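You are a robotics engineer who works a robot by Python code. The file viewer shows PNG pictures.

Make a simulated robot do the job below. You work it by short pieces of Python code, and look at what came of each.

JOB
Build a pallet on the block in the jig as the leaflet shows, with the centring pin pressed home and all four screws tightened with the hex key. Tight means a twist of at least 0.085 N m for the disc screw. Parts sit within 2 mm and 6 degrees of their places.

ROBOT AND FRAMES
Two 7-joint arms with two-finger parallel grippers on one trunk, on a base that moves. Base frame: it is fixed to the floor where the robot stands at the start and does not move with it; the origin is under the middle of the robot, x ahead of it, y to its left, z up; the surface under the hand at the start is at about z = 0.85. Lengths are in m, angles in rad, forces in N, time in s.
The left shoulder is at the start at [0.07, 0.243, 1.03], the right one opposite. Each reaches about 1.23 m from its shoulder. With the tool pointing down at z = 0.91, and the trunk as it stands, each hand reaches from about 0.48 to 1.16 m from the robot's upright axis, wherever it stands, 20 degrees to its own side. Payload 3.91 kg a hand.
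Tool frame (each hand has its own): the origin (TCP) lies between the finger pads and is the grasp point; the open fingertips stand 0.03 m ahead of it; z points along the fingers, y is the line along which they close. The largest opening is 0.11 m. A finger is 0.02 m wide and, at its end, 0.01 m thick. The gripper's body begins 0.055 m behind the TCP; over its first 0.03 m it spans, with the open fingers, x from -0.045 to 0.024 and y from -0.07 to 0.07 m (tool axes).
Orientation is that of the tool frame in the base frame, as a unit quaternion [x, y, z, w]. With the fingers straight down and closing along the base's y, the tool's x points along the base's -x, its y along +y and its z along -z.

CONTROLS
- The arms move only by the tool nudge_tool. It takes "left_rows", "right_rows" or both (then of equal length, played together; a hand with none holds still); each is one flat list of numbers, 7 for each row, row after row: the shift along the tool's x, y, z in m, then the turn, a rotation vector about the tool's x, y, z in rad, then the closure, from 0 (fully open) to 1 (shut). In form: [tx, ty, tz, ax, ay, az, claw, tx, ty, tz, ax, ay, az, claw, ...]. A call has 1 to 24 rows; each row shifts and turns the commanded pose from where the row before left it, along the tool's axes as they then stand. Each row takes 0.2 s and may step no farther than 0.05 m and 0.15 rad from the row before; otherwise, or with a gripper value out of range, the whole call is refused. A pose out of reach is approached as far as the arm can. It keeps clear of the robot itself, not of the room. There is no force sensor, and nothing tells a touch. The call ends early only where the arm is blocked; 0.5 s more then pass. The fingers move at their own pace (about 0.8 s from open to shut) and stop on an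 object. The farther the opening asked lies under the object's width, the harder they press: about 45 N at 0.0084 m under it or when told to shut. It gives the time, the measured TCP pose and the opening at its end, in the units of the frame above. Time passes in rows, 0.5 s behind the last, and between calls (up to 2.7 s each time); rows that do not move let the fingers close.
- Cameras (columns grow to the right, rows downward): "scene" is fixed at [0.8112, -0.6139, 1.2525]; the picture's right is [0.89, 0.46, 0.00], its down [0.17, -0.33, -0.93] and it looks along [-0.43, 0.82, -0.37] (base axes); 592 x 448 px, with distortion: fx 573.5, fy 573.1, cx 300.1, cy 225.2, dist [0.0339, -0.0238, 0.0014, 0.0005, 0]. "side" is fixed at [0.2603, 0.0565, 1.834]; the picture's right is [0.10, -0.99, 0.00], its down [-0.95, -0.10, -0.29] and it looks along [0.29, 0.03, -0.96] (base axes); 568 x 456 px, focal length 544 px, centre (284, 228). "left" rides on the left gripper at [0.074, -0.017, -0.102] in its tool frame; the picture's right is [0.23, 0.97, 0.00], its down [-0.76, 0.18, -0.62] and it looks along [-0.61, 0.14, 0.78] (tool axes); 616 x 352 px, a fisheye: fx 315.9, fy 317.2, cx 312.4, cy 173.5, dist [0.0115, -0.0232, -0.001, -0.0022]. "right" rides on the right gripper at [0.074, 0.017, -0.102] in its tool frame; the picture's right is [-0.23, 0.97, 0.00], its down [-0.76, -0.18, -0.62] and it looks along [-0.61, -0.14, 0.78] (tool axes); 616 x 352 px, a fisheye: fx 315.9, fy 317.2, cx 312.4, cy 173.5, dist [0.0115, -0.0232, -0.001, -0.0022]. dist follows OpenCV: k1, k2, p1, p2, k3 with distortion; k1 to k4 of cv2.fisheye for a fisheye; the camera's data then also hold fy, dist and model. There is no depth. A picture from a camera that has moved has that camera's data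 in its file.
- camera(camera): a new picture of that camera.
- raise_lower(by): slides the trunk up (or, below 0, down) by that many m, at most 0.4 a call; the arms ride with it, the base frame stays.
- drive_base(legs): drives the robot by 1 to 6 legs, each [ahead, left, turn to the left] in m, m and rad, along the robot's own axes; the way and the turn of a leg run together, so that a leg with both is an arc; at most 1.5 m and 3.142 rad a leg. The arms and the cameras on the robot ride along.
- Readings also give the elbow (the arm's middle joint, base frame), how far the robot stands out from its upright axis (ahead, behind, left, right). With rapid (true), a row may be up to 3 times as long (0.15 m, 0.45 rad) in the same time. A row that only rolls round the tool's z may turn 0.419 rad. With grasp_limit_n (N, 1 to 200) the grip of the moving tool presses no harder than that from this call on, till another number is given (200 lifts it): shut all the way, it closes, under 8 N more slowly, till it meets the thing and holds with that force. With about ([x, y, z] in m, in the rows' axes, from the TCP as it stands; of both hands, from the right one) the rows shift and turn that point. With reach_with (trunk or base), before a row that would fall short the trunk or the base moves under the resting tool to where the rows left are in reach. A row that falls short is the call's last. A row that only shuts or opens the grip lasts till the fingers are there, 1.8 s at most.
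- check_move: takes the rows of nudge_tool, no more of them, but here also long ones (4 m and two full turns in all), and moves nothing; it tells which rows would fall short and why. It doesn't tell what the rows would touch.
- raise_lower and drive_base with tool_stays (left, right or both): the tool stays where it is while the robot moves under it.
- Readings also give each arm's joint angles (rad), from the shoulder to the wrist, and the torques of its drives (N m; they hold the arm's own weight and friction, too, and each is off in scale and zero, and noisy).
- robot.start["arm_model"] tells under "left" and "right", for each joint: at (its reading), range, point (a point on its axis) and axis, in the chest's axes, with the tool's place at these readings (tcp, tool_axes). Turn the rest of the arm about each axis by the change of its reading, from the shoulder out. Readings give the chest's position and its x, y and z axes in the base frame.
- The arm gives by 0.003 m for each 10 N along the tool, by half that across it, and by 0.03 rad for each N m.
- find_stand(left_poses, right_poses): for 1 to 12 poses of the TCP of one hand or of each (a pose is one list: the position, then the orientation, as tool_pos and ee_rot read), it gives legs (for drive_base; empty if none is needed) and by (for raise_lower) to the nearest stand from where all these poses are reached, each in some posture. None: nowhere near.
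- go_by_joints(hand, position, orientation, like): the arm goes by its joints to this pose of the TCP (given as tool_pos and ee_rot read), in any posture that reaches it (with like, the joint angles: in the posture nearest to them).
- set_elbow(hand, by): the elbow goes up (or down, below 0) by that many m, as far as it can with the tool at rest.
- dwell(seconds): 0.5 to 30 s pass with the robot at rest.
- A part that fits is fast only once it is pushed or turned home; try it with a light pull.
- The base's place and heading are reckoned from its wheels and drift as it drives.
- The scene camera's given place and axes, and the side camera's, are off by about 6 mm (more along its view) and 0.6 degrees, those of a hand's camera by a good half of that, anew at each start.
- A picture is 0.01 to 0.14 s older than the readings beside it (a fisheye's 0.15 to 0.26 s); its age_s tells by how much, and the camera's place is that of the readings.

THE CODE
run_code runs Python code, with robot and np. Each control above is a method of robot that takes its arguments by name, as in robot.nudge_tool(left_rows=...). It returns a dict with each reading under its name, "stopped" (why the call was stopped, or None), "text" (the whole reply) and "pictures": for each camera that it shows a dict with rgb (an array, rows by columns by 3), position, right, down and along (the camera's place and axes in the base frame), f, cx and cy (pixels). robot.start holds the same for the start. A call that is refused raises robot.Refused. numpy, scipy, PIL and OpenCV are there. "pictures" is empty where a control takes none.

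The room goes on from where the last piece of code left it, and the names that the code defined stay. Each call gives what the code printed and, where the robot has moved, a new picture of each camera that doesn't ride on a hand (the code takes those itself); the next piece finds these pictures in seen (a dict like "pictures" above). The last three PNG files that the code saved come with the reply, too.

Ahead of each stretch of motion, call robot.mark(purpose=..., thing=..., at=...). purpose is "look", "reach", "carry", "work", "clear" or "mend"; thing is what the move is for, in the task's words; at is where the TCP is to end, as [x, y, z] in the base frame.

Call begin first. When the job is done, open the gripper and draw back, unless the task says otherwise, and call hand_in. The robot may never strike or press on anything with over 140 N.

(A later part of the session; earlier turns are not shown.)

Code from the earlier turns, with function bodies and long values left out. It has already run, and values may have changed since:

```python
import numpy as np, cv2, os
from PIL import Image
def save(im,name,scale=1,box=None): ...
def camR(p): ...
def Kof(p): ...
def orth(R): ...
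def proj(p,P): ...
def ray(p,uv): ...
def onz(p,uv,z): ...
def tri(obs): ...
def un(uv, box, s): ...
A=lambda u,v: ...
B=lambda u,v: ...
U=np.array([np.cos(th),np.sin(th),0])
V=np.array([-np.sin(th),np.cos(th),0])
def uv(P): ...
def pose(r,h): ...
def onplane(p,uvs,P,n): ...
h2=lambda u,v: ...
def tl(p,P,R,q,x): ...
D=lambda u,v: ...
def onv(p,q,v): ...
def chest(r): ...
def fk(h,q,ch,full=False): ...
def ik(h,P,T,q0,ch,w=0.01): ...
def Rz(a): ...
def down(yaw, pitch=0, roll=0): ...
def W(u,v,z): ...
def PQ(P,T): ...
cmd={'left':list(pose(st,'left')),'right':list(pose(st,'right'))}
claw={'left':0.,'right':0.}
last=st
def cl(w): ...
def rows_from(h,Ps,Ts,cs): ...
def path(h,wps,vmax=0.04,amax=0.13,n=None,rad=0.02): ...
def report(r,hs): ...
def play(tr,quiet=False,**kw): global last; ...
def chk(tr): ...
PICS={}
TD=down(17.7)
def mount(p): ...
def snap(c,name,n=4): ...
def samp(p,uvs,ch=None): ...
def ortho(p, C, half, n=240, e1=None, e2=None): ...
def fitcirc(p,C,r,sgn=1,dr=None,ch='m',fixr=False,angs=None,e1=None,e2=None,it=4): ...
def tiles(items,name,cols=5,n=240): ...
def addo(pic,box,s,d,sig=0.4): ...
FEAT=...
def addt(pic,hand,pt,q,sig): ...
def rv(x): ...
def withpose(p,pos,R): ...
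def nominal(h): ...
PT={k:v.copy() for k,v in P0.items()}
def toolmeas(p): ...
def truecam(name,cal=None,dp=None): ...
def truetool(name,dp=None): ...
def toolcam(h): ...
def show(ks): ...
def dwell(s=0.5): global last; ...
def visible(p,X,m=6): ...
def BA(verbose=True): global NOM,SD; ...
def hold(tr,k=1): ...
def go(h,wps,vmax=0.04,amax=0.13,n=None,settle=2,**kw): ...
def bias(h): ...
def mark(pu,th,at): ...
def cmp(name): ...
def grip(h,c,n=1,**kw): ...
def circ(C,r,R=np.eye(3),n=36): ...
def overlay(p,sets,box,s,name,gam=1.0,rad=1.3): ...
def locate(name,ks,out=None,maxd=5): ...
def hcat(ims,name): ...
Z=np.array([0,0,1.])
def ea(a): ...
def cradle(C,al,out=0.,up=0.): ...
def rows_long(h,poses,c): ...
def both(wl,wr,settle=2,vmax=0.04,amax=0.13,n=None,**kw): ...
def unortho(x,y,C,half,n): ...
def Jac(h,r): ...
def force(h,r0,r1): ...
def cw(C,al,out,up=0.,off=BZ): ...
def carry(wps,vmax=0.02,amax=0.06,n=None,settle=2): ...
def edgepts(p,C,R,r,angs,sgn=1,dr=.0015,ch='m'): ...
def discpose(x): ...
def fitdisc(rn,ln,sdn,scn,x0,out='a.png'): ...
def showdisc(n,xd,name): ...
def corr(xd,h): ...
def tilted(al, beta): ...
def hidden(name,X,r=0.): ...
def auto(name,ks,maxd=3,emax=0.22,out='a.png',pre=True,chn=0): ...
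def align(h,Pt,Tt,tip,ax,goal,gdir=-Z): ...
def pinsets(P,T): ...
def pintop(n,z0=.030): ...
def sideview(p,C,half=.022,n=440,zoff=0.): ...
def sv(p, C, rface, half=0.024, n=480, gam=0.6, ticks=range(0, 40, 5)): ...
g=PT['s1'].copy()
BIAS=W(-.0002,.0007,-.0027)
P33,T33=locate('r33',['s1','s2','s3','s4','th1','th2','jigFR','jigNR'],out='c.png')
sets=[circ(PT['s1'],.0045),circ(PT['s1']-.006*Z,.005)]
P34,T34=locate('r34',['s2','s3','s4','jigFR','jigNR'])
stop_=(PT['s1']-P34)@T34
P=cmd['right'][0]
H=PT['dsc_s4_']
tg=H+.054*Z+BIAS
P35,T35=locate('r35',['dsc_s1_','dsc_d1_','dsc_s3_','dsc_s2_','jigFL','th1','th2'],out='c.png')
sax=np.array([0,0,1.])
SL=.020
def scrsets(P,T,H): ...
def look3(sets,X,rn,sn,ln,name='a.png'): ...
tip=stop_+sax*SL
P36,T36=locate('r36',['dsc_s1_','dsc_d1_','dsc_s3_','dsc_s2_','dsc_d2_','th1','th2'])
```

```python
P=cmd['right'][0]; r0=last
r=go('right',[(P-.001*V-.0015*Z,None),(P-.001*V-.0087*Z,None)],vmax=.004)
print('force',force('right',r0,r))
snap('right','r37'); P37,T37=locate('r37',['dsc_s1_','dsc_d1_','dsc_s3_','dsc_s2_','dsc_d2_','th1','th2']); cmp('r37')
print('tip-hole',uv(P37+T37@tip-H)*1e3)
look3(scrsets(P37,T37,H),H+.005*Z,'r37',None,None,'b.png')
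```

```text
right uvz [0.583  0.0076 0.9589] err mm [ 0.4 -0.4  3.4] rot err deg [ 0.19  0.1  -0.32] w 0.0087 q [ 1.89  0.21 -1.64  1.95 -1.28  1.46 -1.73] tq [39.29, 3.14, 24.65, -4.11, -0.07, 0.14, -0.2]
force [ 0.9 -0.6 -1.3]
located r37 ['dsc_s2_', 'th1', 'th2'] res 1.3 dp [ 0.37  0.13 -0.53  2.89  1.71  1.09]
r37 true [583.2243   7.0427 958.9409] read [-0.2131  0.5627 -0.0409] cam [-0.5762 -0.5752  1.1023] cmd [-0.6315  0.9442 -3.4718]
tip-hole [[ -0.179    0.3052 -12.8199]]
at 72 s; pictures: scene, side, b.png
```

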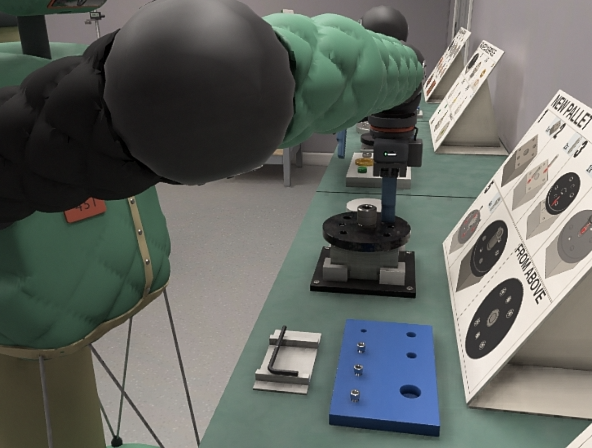

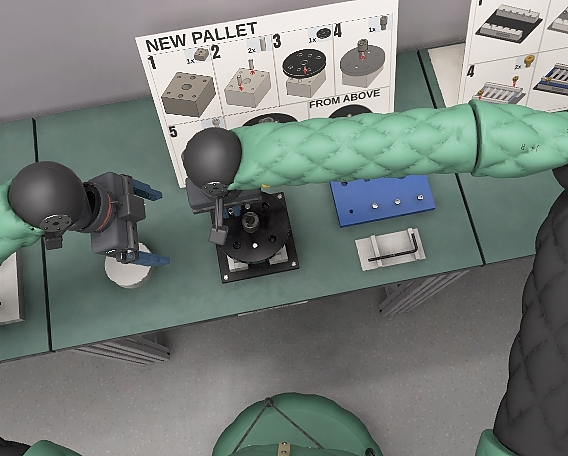

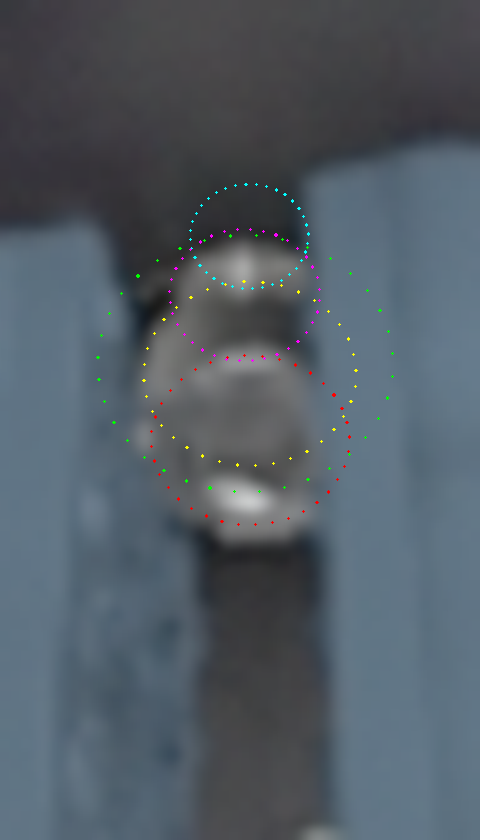

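```python
mark('clear','first screw',P37+.03*Z)
r=grip('right',cl(.02),n=3)
snap('right','r38',8); P38,T38=locate('r38',['dsc_s1_','dsc_d1_','dsc_s3_','dsc_s2_','dsc_d2_','th1','th2'])
sets=[circ(H+.007*Z,.0045),circ(H+.004*Z,.0045),circ(H,.007)]
p=truecam('r38'); q=proj(p,H+.004*Z)[0].round().astype(int)
hcat([overlay(p,s_,(q[0]-25,q[1]-25,q[0]+25,q[1]+25),13,None,.6) for s_ in(sets,[])],'a.png')
```

```text
right uvz [0.5831 0.0079 0.9589] err mm [ 0.5 -0.1  3.4] rot err deg [ 0.35 -0.22 -0.21] w 0.0203 q [ 1.9   0.21 -1.64  1.95 -1.29  1.45 -1.73] tq [40.06, 1.71, 23.78, -3.3, -0.12, -0.09, -0.21]
located r38 ['dsc_s2_', 'th1', 'th2'] res 1.0 dp [ 0.7  -0.32 -0.18  1.52  1.86  0.01]
at 73 s; pictures: scene, side, a.png
```

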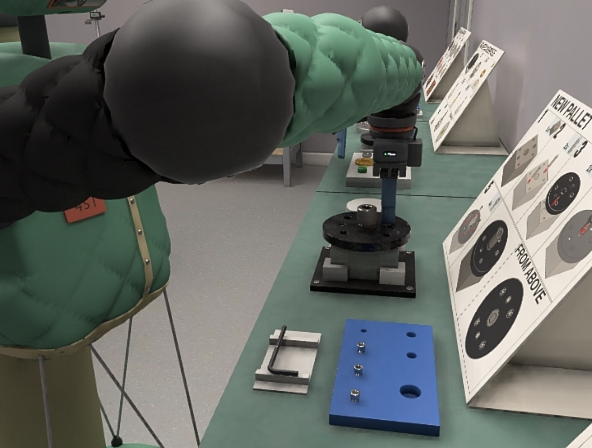

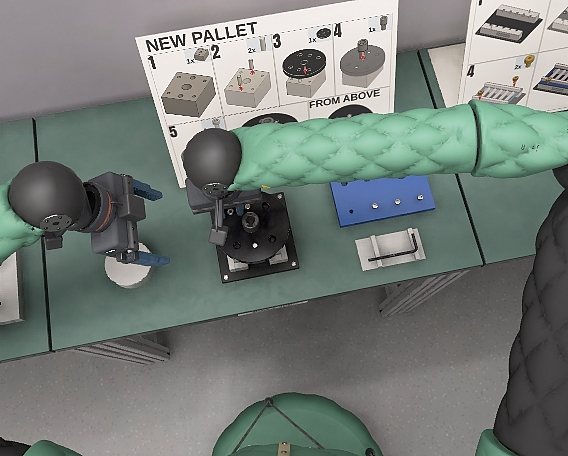

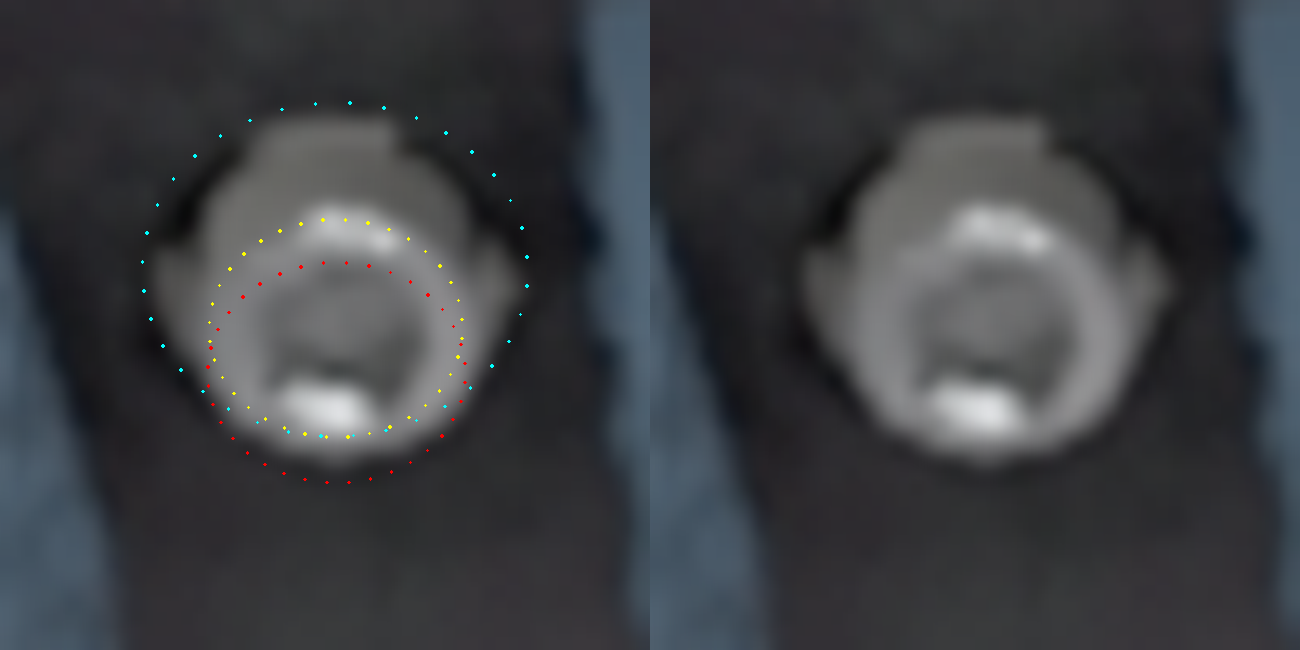

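```python
TRAY=['s2','s3','s4','th1','th2','jigFR','jigNR']
def pick_screw(k,label,nm,over):
    global stop_,tip
    P=cmd['right'][0]; g=PT[k].copy(); g[2]=0.8972; b=W(0,.0006,-.0032)
    mark('reach',label,g)
    wp=[(P+.02*Z,TD,None)]
    wp+=[(np.r_[P[:2],1.0]-.015*V,None,None),(np.r_[P[:2],1.003]-.06*V,None,None)] if over else [(P+.035*Z-.035*V,None,None)]
    wp+=[(g+b+.065*Z+.04*V,None,cl(.021)),(g+b+.025*Z,None),(g+b,None)]
    go('right',wp,vmax=.035)
    snap('right',nm+'a'); Pa,Ta=locate(nm+'a',[k]+[x for x in TRAY if x!=k]); s=(PT[k]-Pa)@Ta; print('screw top in tool',s*1e3)
    assert abs(s[0])<.003 and abs(s[1])<.002 and .022<s[2]<.027
    P=cmd['right'][0]+Ta@np.array([0,s[1]*(abs(s[1])>.0005),(s[2]-.0243)*(abs(s[2]-.0243)>.0006)])
    r=play({'right':(np.array([P]*4),np.array([TD]*4),np.array([1.,1,1,1]))},grasp_limit_n=25)
    if k in TRAY: TRAY.remove(k)
    snap('right',nm+'b'); Pb,Tb=locate(nm+'b',TRAY); stop_=(PT[k]-Pb)@Tb; print('screw top in tool',stop_*1e3); stop_[1]=0; tip=stop_+sax*SL
    assert .007<r['right_width']<.010
def hover_screw(hk,label,nm,over,feats,b=W(-.0007,.0011,-.0035)):
    global H,Pc,Tc
    P=cmd['right'][0]; H=PT[hk]; tg=H+.003*Z-TD@tip+b
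    mark('carry',label,H+.032*Z)
    zt=1.012 if over else 0.99
    go('right',[(P+.03*Z,None),(np.r_[(P+(tg-P)*.22)[:2],zt-.012],None),(np.r_[tg[:2],zt]-.03*V,None),(tg+.008*Z,None),(tg,None)],vmax=0.035,settle=3)
    check_screw(nm,feats)
def check_screw(nm,feats):
    global Pc,Tc
    snap('right',nm); snap('scene',nm+'s',6); snap('left',nm+'l',6)
    Pc,Tc=locate(nm,feats); cmp(nm)
    look3(scrsets(Pc,Tc,H),H+.008*Z,nm,nm+'s',nm+'l')
    print('tip-hole',uv(Pc+Tc@tip-H)*1e3)
pick_screw('s2','second screw','r39',True)
hover_screw('dsc_s1_','second screw','r40',False,['dsc_s2_','dsc_d1_','dsc_s3_','th1','th2','s3','jigFR'])
```

```text
right uvz [ 0.5601 -0.2553  0.8954] err mm [ 0.7 -0.1  1.4] rot err deg [ 0.15 -0.21 -0.21] w 0.0203 q [ 1.82  0.7  -1.72  2.15 -1.42  1.47 -2.02] tq [37.71, -2.26, 24.09, -2.56, 0.06, 0.1, -0.04]
located r39a ['s2', 's3', 's4', 'jigFR'] res 0.2 dp [-0.4  -0.47 -0.39  0.5   0.18 -0.77]
screw top in tool [-0.0154 -0.2172 22.1564]
right uvz [ 0.5602 -0.2551  0.8981] err mm [0.8 0.1 2. ] rot err deg [-0.1  -0.13 -0.32] w 0.0084 q [ 1.82  0.7  -1.72  2.15 -1.41  1.48 -2.02] tq [37.22, -2.28, 22.64, -2.26, -0.02, 0.08, -0.18]
located r39b ['s3', 's4', 'th1', 'jigFR'] res 1.3 dp [-0.14  0.16  0.16  1.01  0.97  0.47]
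screw top in tool [ 0.1509 -0.4516 25.2587]
right uvz [ 0.583  -0.0535  0.9741] err mm [0.9 0.3 1.9] rot err deg [-0.11 -0.02 -0.32] w 0.0083 q [ 1.9   0.32 -1.63  1.99 -1.27  1.49 -1.8 ] tq [40.34, 1.56, 24.68, -3.33, -0.05, 0.07, -0.12]
located r40 ['th1', 'th2'] res 0.2 dp [ 0.11  0.37 -0.15  0.78 -0.03  0.84]
r40 true [582.6852 -52.8842 974.1972] read [ 0.3507 -0.6104 -0.0972] cam [-0.7912 -0.0224  0.3997] cmd [-0.5453 -0.8786 -1.9547]
tip-hole [[-0.1302  1.9517  1.4546]]
at 80 s; pictures: scene, side, a.png
```

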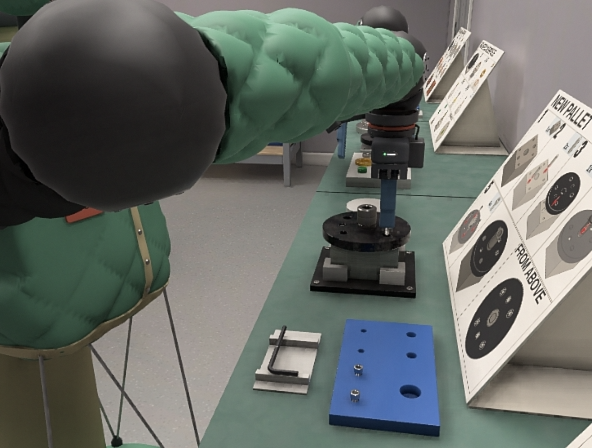

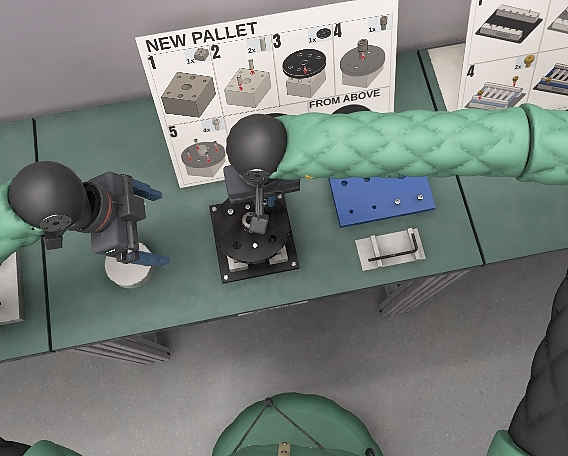

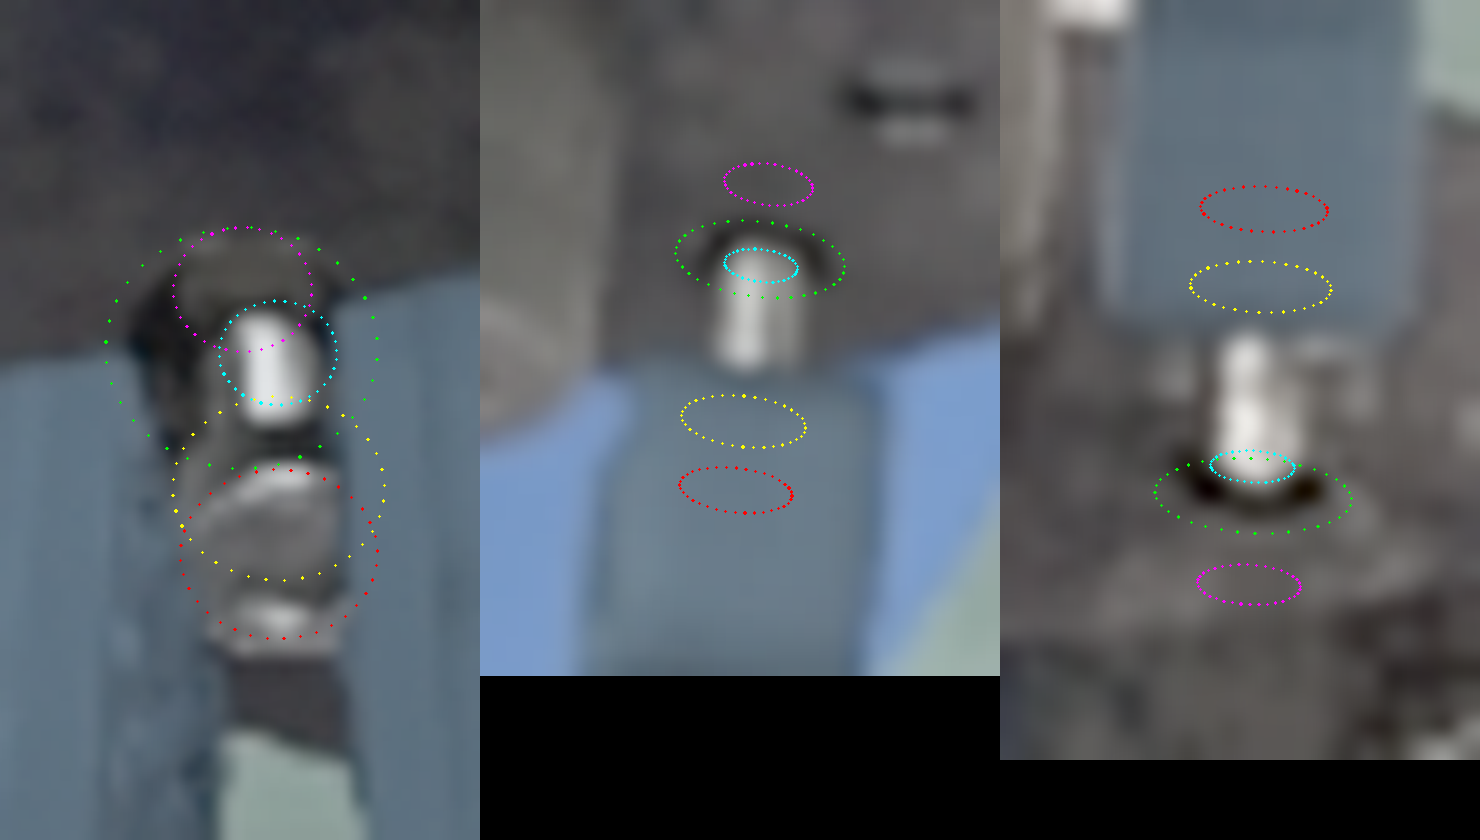

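```python
sax2=np.array([0,-.03,1.]); tip=stop_+sax2*SL
def scrsets(P,T,H): a=(tip-stop_)/SL; return [circ(P+T@stop_,.0045,T),circ(P+T@(stop_+a*.006),.005,T),circ(P+T@tip,.003,T),circ(H,.007),circ(H-.007*Z,.0037)]
P=cmd['right'][0]
r=go('right',[(P+W(-.0002,-.0012,-.0055),None)],n=2)
check_screw('r41',['dsc_s2_','dsc_d1_','dsc_s3_','th1','th2','s3','jigFR'])
```

```text
right uvz [ 0.5836 -0.0559  0.9695] err mm [ 1.7 -0.9  2.8] rot err deg [-0.1  -0.13 -0.32] w 0.0083 q [ 1.9   0.32 -1.63  2.   -1.28  1.48 -1.8 ] tq [40.49, 0.67, 24.31, -3.85, 0.02, 0.12, -0.09]
located r41 ['th1', 'th2'] res 0.7 dp [-0.44  0.21 -0.55  1.36  1.24 -0.31]
r41 true [583.2426 -55.8615 969.2266] read [ 0.3934 -0.0289  0.2734] cam [ 0.3238 -0.6477  0.8309] cmd [-1.3026  0.8987 -2.484 ]
tip-hole [[ 0.429  -1.6388 -3.5155]]
at 81 s; pictures: scene, side, a.png
```

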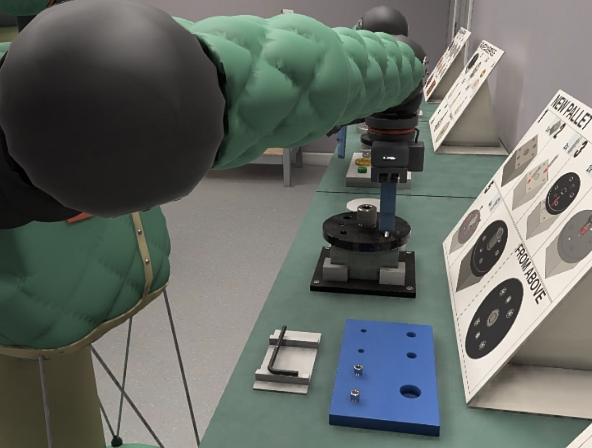

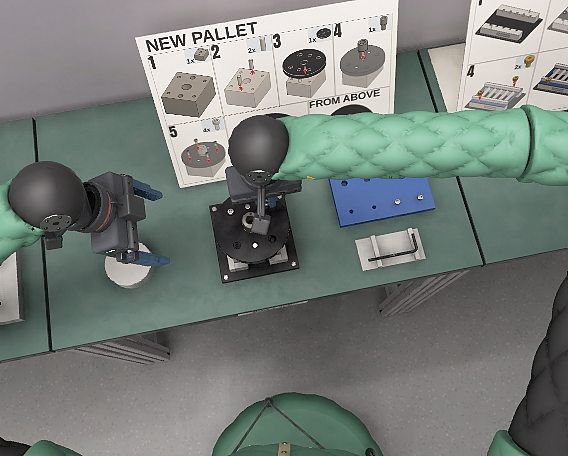

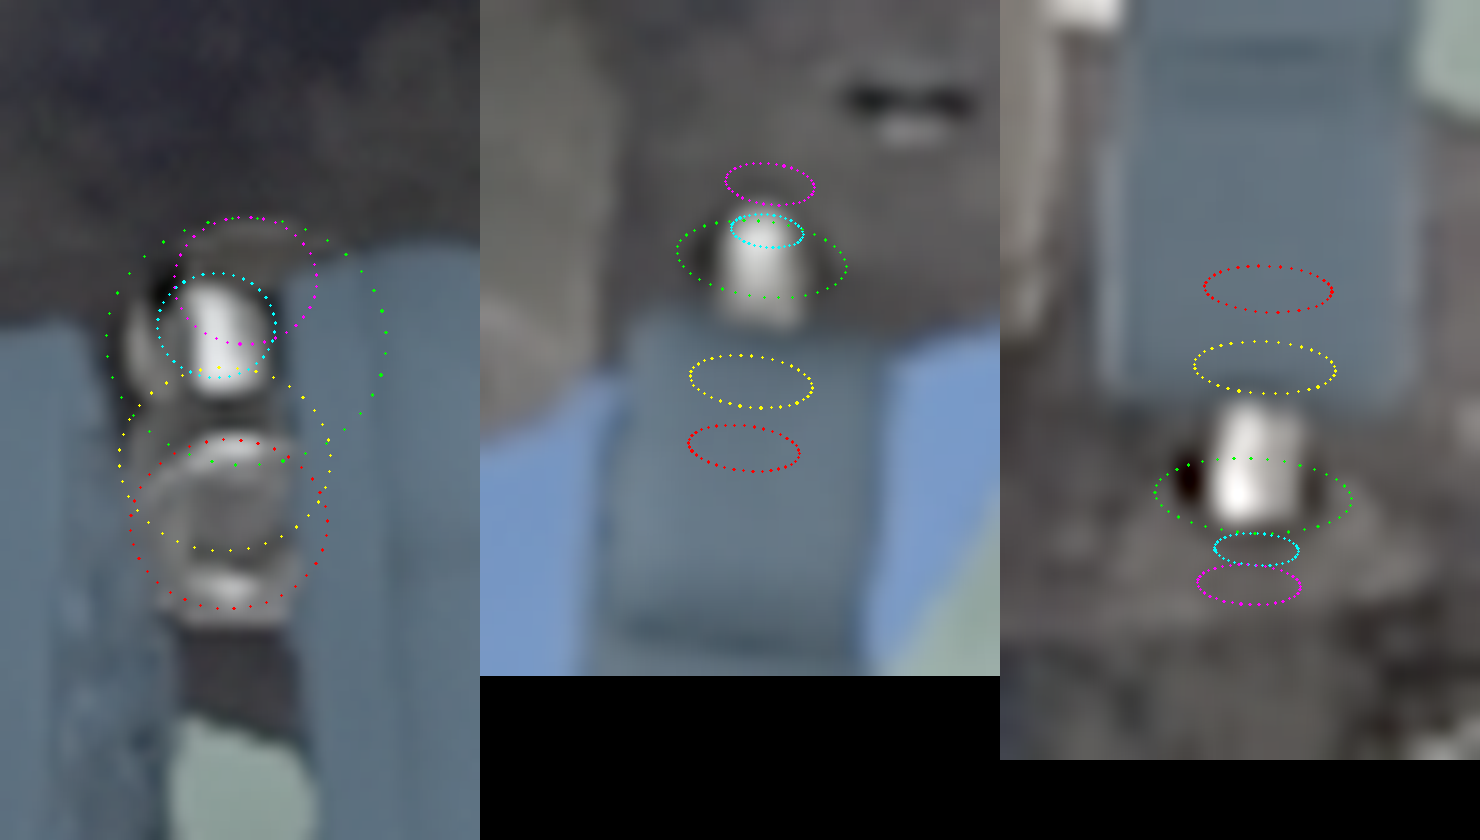

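```python
P=cmd['right'][0]; r0=last
dz=0.9592-Pc[2]
r=go('right',[(P+W(-.0004,.0015,-.0012),None),(P+W(-.0004,.0015,dz),None)],vmax=.003)
print('force',force('right',r0,r))
check_screw('r42',['dsc_s2_','dsc_d1_','dsc_s3_','th1','th2','s3','jigFR'])
```

```text
right uvz [ 0.5817 -0.0537  0.9597] err mm [ 0.2 -0.2  3. ] rot err deg [-0.1  -0.13 -0.32] w 0.0083 q [ 1.89  0.32 -1.65  2.   -1.29  1.47 -1.79] tq [40.21, 0.58, 24.84, -3.88, 0.08, -0.04, -0.17]
force [0.1 0.5 0.2]
located r42 ['dsc_d1_', 'th1', 'th2'] res 1.0 dp [ 0.46 -0.33 -1.4   3.76  1.64 -0.04]
r42 true [582.6694 -54.7603 958.1849] read [-0.9591  1.059   1.5151] cam [ 0.2776 -0.1505  1.2921] cmd [-1.1295  1.2975 -1.469 ]
tip-hole [[ -0.1209  -0.4239 -14.5587]]
at 83 s; pictures: scene, side, a.png
```

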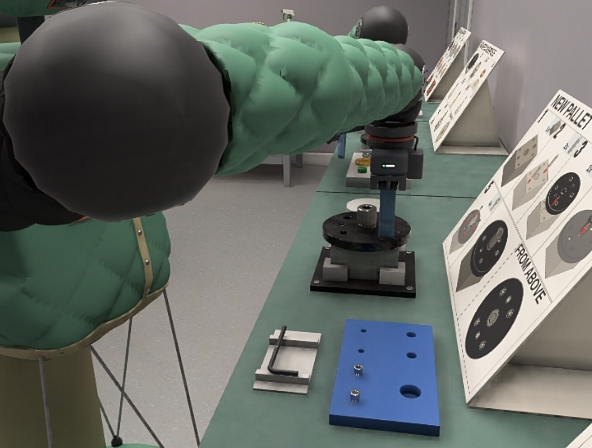

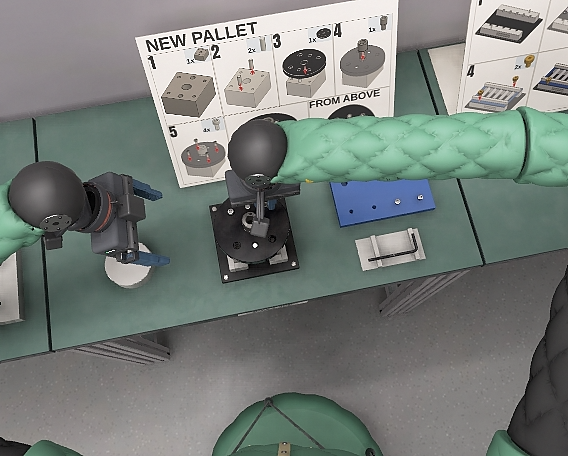

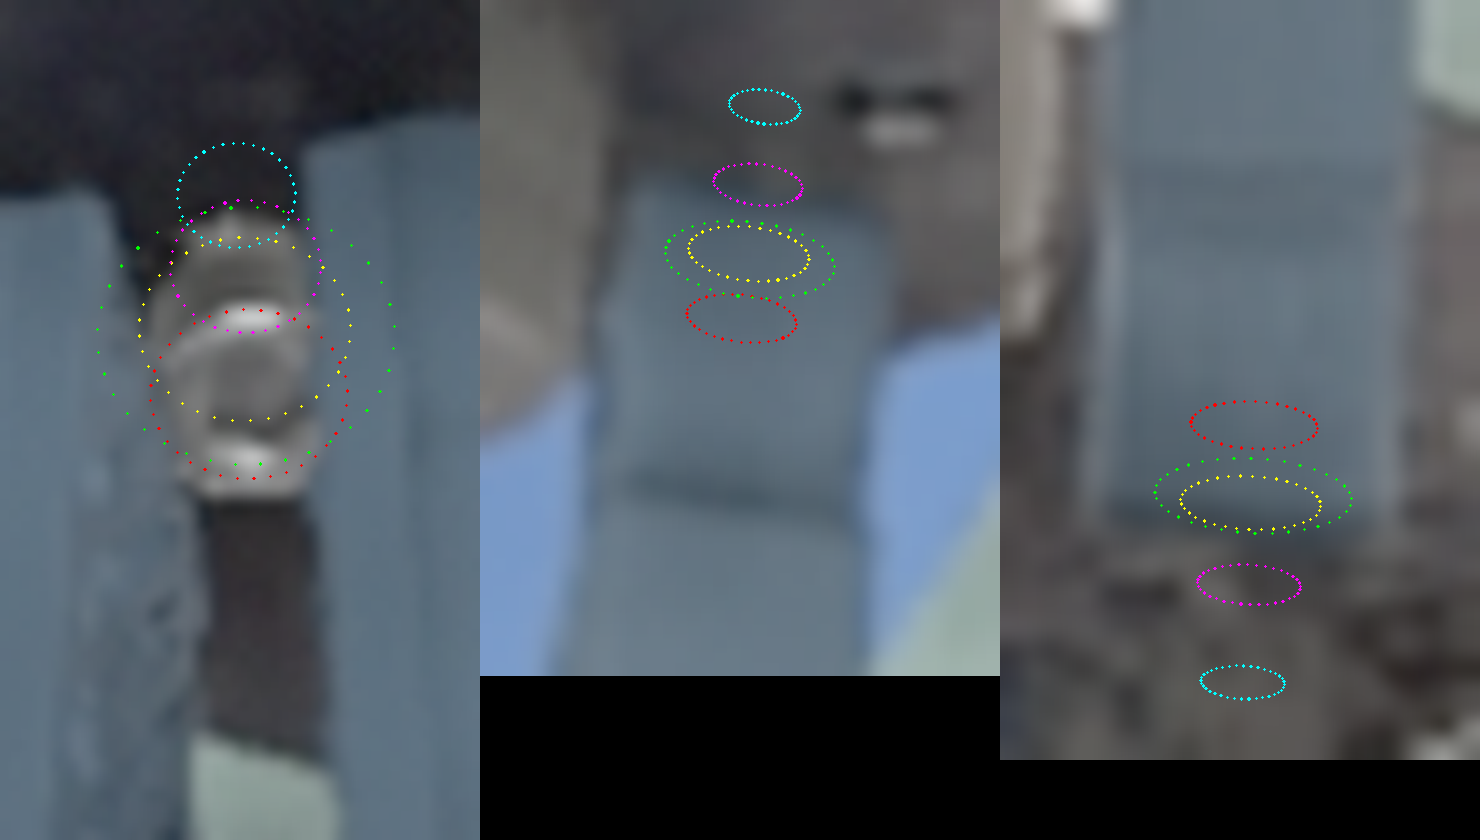

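```python
def release_screw(label,nm,feats):
    mark('clear',label,cmd['right'][0]+.03*Z)
    grip('right',cl(.02),n=3,quiet=True)
    snap('right',nm,8); locate(nm,feats)
    p=truecam(nm); q=proj(p,H+.004*Z)[0].round().astype(int)
    overlay(p,[circ(H+.0045*Z,.0045),circ(H,.007)],(q[0]-25,q[1]-25,q[0]+25,q[1]+25),10,'b.png',.6)
def cat(*trs): return tuple(np.concatenate(x) for x in zip(*trs))
def chain(h,*legs):
    """legs: (wps,vmax[,amax]) played as one motion"""
    sv_=[x.copy() for x in cmd[h]],claw[h]; out=[]
    for lg in legs:
        t=path(h,*lg); out.append(t); cmd[h]=[t[0][-1],t[1][-1]]; claw[h]=float(t[2][-1])
    cmd[h],claw[h]=list(sv_[0]),sv_[1]
    return cat(*out)
def hover_screw(hk,label,nm,over,feats,b=W(-.001,.001,-.003)):
    global H
    P=cmd['right'][0]; H=PT[hk]; tg=H-.003*Z-TD@tip+b
    mark('carry',label,H+.032*Z)
    zt=1.012 if over else 0.992
    tr=chain('right',([(P+.03*Z,None),(np.r_[(P+(tg-P)*.22)[:2],zt-.012],None),(np.r_[tg[:2],zt]-.03*V,None),(tg+.011*Z,None)],.035),([(tg,None)],.008))
    play(hold({'right':tr},2))
    check_screw(nm,feats)
release_screw('second screw','r43',['dsc_s2_','dsc_s3_','th1','th2'])
pick_screw('s3','third screw','r44',False)
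hover_screw('dsc_s3_','third screw','r45',True,['dsc_s2_','dsc_d2_','jigNL','jigNR','jigFL','th1','th2'])
```

```text
located r43 ['th1', 'th2'] res 0.7 dp [-0.24  0.14 -0.35  0.8   0.69  0.06]
right uvz [ 0.5579 -0.2992  0.8953] err mm [-0.9 -0.2  1.3] rot err deg [ 0.02 -0.11 -0.32] w 0.0201 q [ 1.82  0.78 -1.73  2.14 -1.42  1.49 -2.1 ] tq [37.17, -2.16, 24.05, -1.85, 0.1, -0.02, -0.03]
located r44a ['s3', 's4', 'th1'] res 0.4 dp [ 0.59  1.58  0.16 -0.84  0.08  1.16]
screw top in tool [ 0.9267 -1.3303 22.6597]
right uvz [ 0.5589 -0.3     0.8968] err mm [0.1 0.3 1.2] rot err deg [ 0.17 -0.32  0.02] w 0.0086 q [ 1.82  0.78 -1.72  2.15 -1.42  1.49 -2.1 ] tq [35.88, -2.37, 23.97, -1.72, -0.12, -0.01, -0.2]
located r44b ['s4', 'th1', 'th2'] res 0.6 dp [ 0.54  0.02 -0.56 -1.56  0.33  1.01]
screw top in tool [ 0.4757  1.1463 23.7126]
right uvz [0.5209 0.0079 0.9674] err mm [-0.3 -0.8  2.2] rot err deg [ 0.23  0.04 -0.21] w 0.008 q [ 1.94  0.23 -1.62  2.08 -1.25  1.43 -1.63] tq [37.84, 2.41, 24.08, -4.46, 0.17, 0.07, -0.24]
located r45 ['dsc_d2_', 'jigNL', 'jigNR', 'th1', 'th2'] res 2.3 dp [ 0.35 -0.17  1.5   3.72  3.43  1.01]
r45 true [521.2836   7.7924 968.2338] read [-0.4203  0.1226 -0.8338] cam [-0.1436  0.4139 -2.1725] cmd [-0.1625  0.892  -3.0373]
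tip-hole [[-0.8494  0.5019 -2.9608]]
at 91 s; pictures: scene, side, b.png, a.png
```

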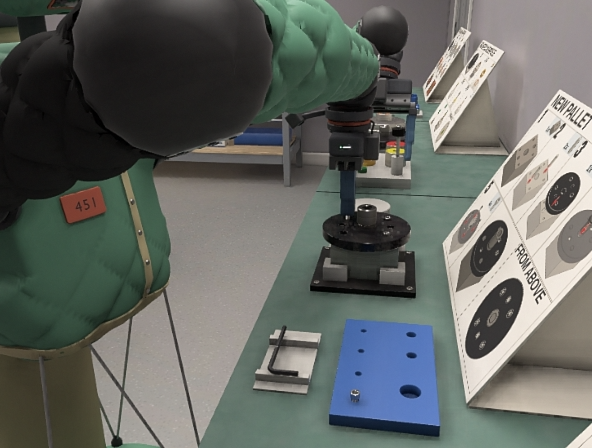

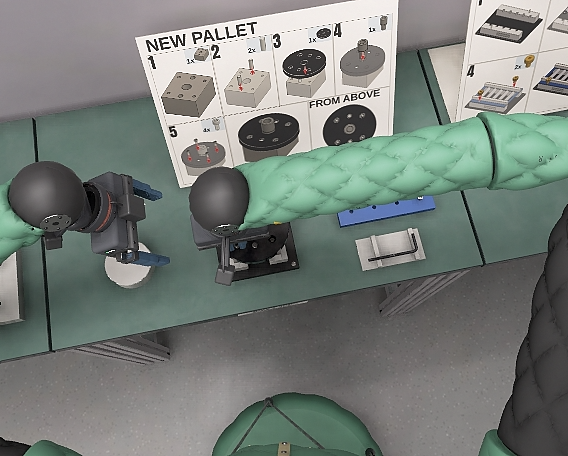

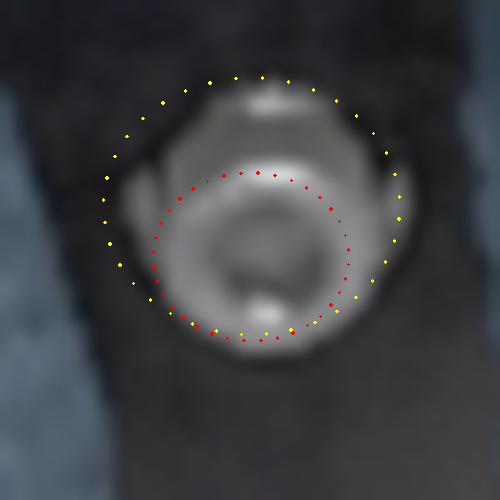

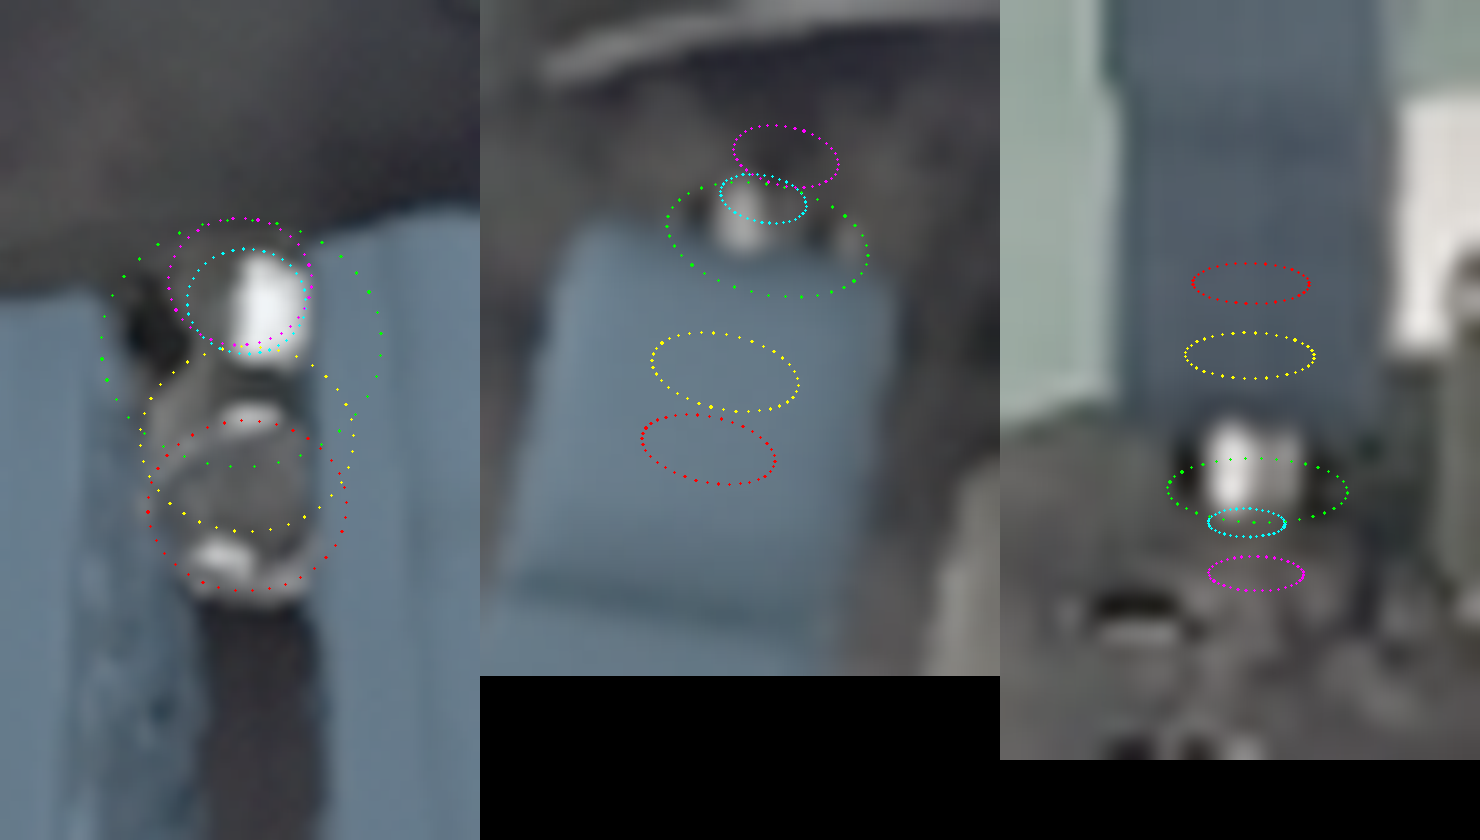

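```python
P=cmd['right'][0]; r0=last
dz=0.9592-0.9675
r=go('right',[(P+W(.0004,-.001,-.0012),None),(P+W(.0004,-.001,dz),None)],vmax=.003)
print('force',force('right',r0,r))
check_screw('r46',['dsc_s2_','jigNL','jigNR','th1','th2'])
```

```text
right uvz [0.5223 0.0071 0.9592] err mm [ 0.8 -0.5  2.3] rot err deg [ 0.23  0.04 -0.21] w 0.008 q [ 1.93  0.23 -1.63  2.08 -1.26  1.42 -1.63] tq [37.89, 2.04, 21.47, -3.38, 0.07, 0.32, -0.06]
force [-1.2 -1.8 -2.8]
located r46 ['jigNL', 'jigNR', 'th1', 'th2'] res 0.8 dp [ 0.09 -0.36 -0.02  0.61  2.01  1.32]
r46 true [522.0238   6.8501 959.1397] read [0.2725 0.2927 0.0603] cam [-0.2341  0.444  -0.0292] cmd [-0.5027  0.8344 -2.2432]
tip-hole [[ -0.1339  -0.5772 -12.0556]]
at 93 s; pictures: scene, side, a.png
```

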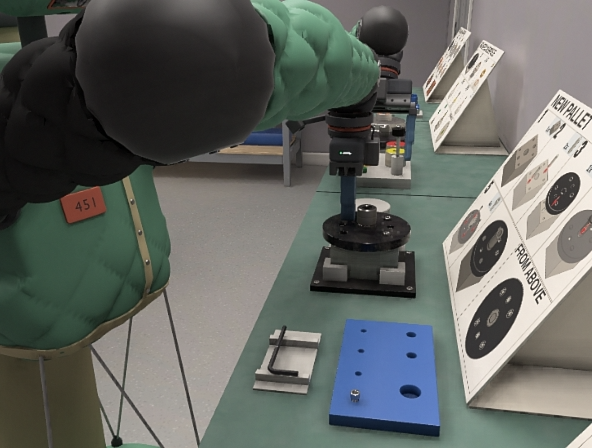

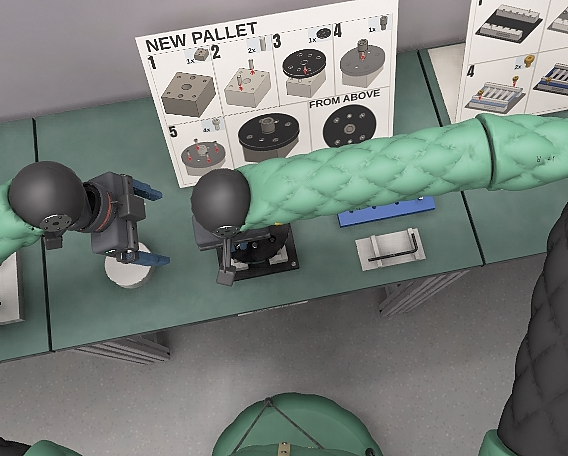

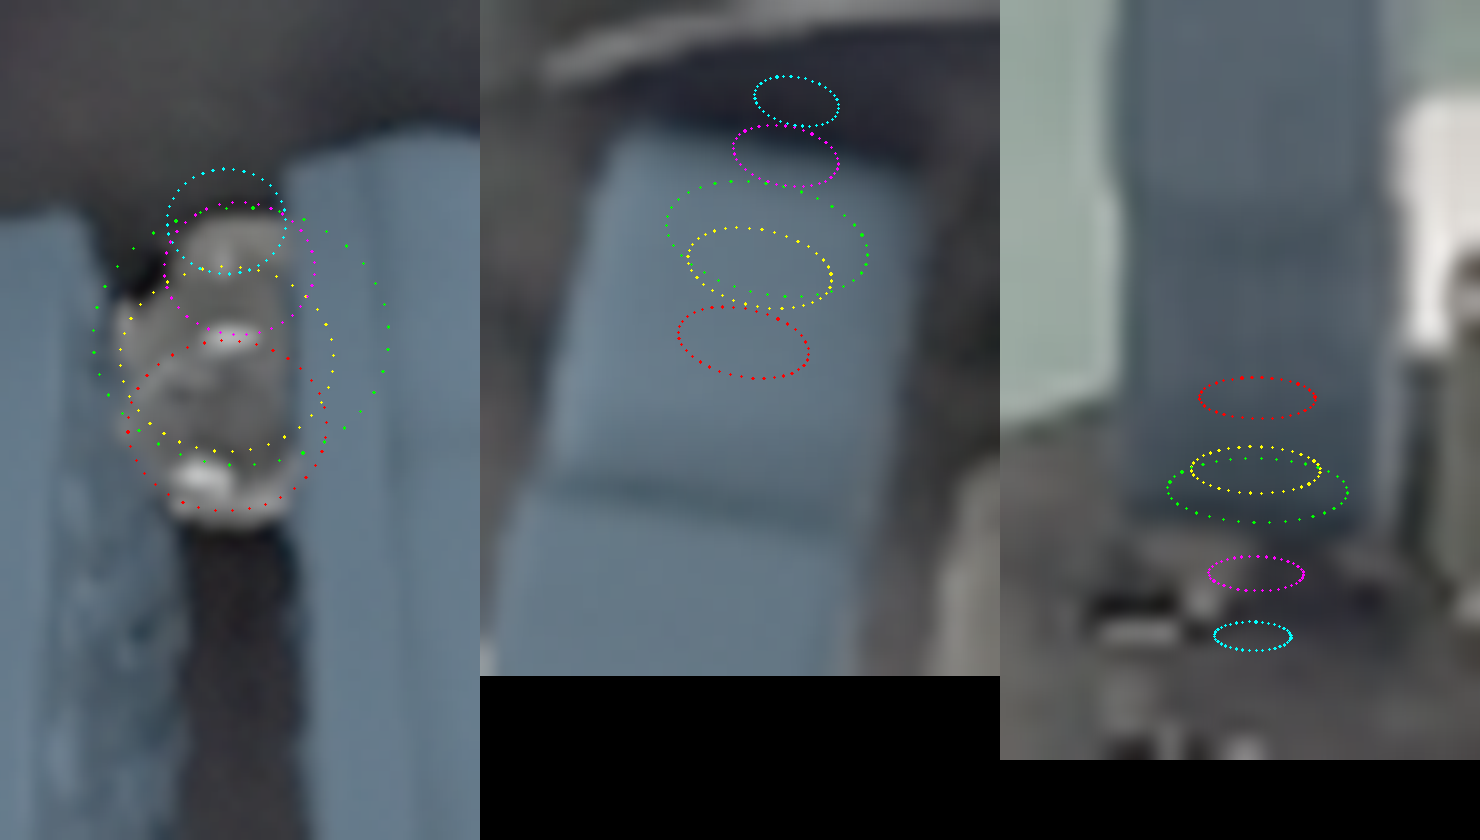

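```python
def pick_screw(k,label,nm,over):
    global stop_,tip
    P=cmd['right'][0]; g=PT[k].copy(); g[2]=0.897; b=W(0,.0003,-.0015)
    mark('reach',label,g)
    wp=[(P+.02*Z,TD,None)]
    wp+=[(np.r_[P[:2],1.0]-.015*V,None,None),(np.r_[P[:2],1.003]-.06*V,None,None)] if over else [(P+.035*Z-.035*V,None,None)]
    wp+=[(g+b+.065*Z+.04*V,None,cl(.021)),(g+b+.025*Z,None),(g+b,None)]
    go('right',wp,vmax=.035)
    snap('right',nm+'a'); Pa,Ta=locate(nm+'a',[k]+[x for x in TRAY if x!=k]); s=(PT[k]-Pa)@Ta; print('screw top in tool',s*1e3)
    assert abs(s[0])<.003 and abs(s[1])<.0017 and .022<s[2]<.026
    r=grip('right',1.,n=3,grasp_limit_n=25)
    if k in TRAY: TRAY.remove(k)
    snap('right',nm+'b'); Pb,Tb=locate(nm+'b',TRAY); stop_=(PT[k]-Pb)@Tb; print('screw top in tool',stop_*1e3); stop_[1]=0; tip=stop_+sax*SL
    assert .007<r['right_width']<.010
release_screw('third screw','r47',['dsc_s2_','jigNL','jigNR','th1','th2'])
pick_screw('s4','fourth screw','r48',True)
hover_screw('dsc_s2_','fourth screw','r49',False,['dsc_d2_','jigNL','jigNR','th1','th2'],b=W(-.0005,.0009,-.0027))
```

```text
located r47 ['jigNL', 'jigNR', 'th1'] res 1.1 dp [ 0.07 -0.22  0.01  0.95  2.36 -0.76]
right uvz [ 0.558  -0.3428  0.8963] err mm [-0.4  0.3  0.8] rot err deg [ 0.23  0.04 -0.21] w 0.0203 q [ 1.81  0.85 -1.73  2.13 -1.43  1.5  -2.18] tq [36.21, -2.67, 24.38, -1.16, -0.03, 0.09, -0.11]
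located r48a ['s4', 'th1', 'th2'] res 0.7 dp [ 0.46 -0.34  0.13 -0.3  -0.3  -0.17]
screw top in tool [ 0.2886 -0.2038 23.2589]
right uvz [ 0.5582 -0.3429  0.8958] err mm [-0.2  0.2  0.3] rot err deg [ 0.28 -0.3  -0.21] w 0.0084 q [ 1.81  0.85 -1.73  2.14 -1.43  1.5  -2.18] tq [35.39, -2.44, 23.47, -2.13, 0.03, 0.07, -0.08]
located r48b ['th1', 'th2'] res 0.6 dp [-0.31 -0.02 -0.04 -0.31  0.08  1.01]
screw top in tool [-0.1284 -0.117  23.0813]
right uvz [ 0.5218 -0.0524  0.9672] err mm [1.5 0.8 2.3] rot err deg [ 0.28 -0.3  -0.21] w 0.0084 q [ 1.93  0.35 -1.63  2.13 -1.26  1.44 -1.69] tq [38.05, 1.39, 23.12, -4.09, -0.01, 0.19, -0.11]
located r49 ['dsc_d2_', 'jigNR', 'th1', 'th2'] res 1.1 dp [-0.08 -0.87 -1.15  2.5   4.14  1.21]
r49 true [521.1151 -53.89   966.2029] read [0.6487 1.4754 0.9971] cam [0.0268 0.126  1.2987] cmd [-0.8499  0.679  -1.3378]
tip-hole [[ 0.47    0.4614 -4.361 ]]
at 102 s; pictures: scene, side, b.png, a.png
```

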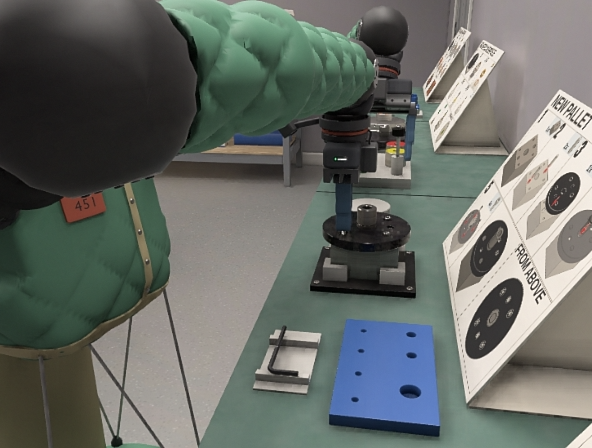

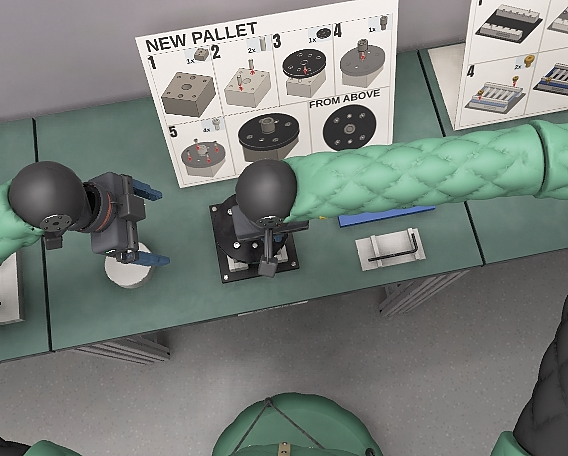

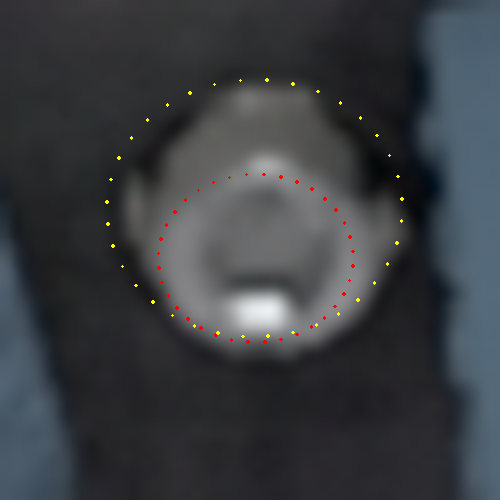

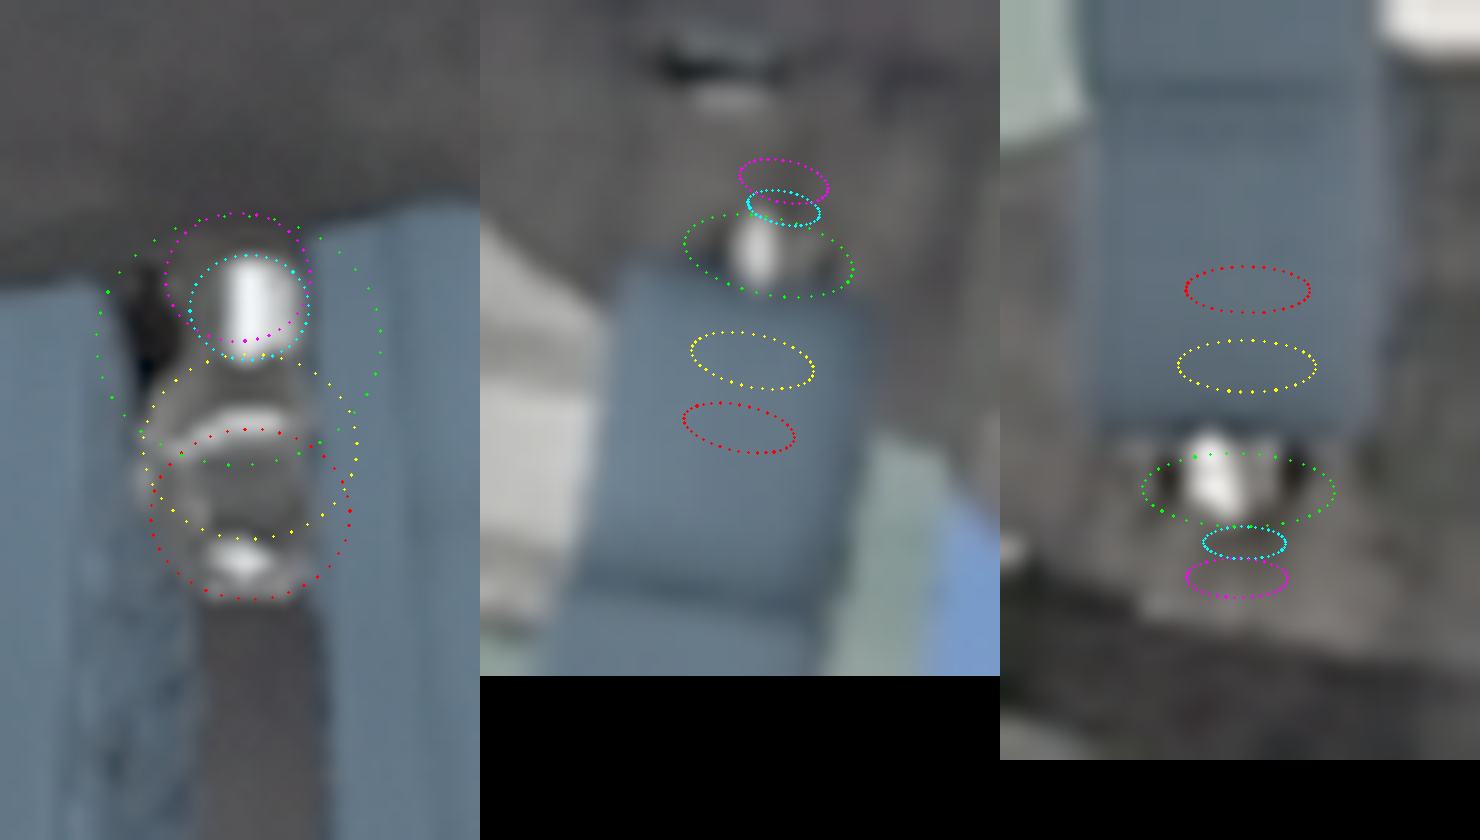

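```python
P=cmd['right'][0]; r0=last
dz=0.9590-0.9671
r=go('right',[(P+W(.0001,-.0004,dz),None)],vmax=.003)
print('force',force('right',r0,r))
release_screw('fourth screw','r50',['dsc_d2_','jigNL','jigNR','th1','th2'])
snap('scene','sc50',8); snap('side','sd50',8)
KC=W(.475,-.268,.866)
hcat([Image.fromarray((255*(ortho(truecam(n),KC,.07,700)/255)**.8).astype(np.uint8)) for n in('sd1','sc50')],'a.png')
save(np.clip(PICS['sc50']['rgb'],0,255),'c.png',12,(245,315,330,400))
```

```text
right uvz [ 0.5194 -0.0536  0.9584] err mm [-1.  -0.   1.6] rot err deg [ 0.28 -0.3  -0.21] w 0.0084 q [ 1.92  0.35 -1.64  2.14 -1.28  1.44 -1.69] tq [38.85, 0.18, 22.57, -4.31, 0.08, 0.07, -0.15]
force [ 0.6  1.9 -0.3]
located r50 ['dsc_d2_', 'jigNR', 'th1', 'th2'] res 2.6 dp [-0.33 -0.51 -1.41 -1.37 -2.43  3.59]
at 105 s; pictures: scene, side, b.png, a.png, c.png
```

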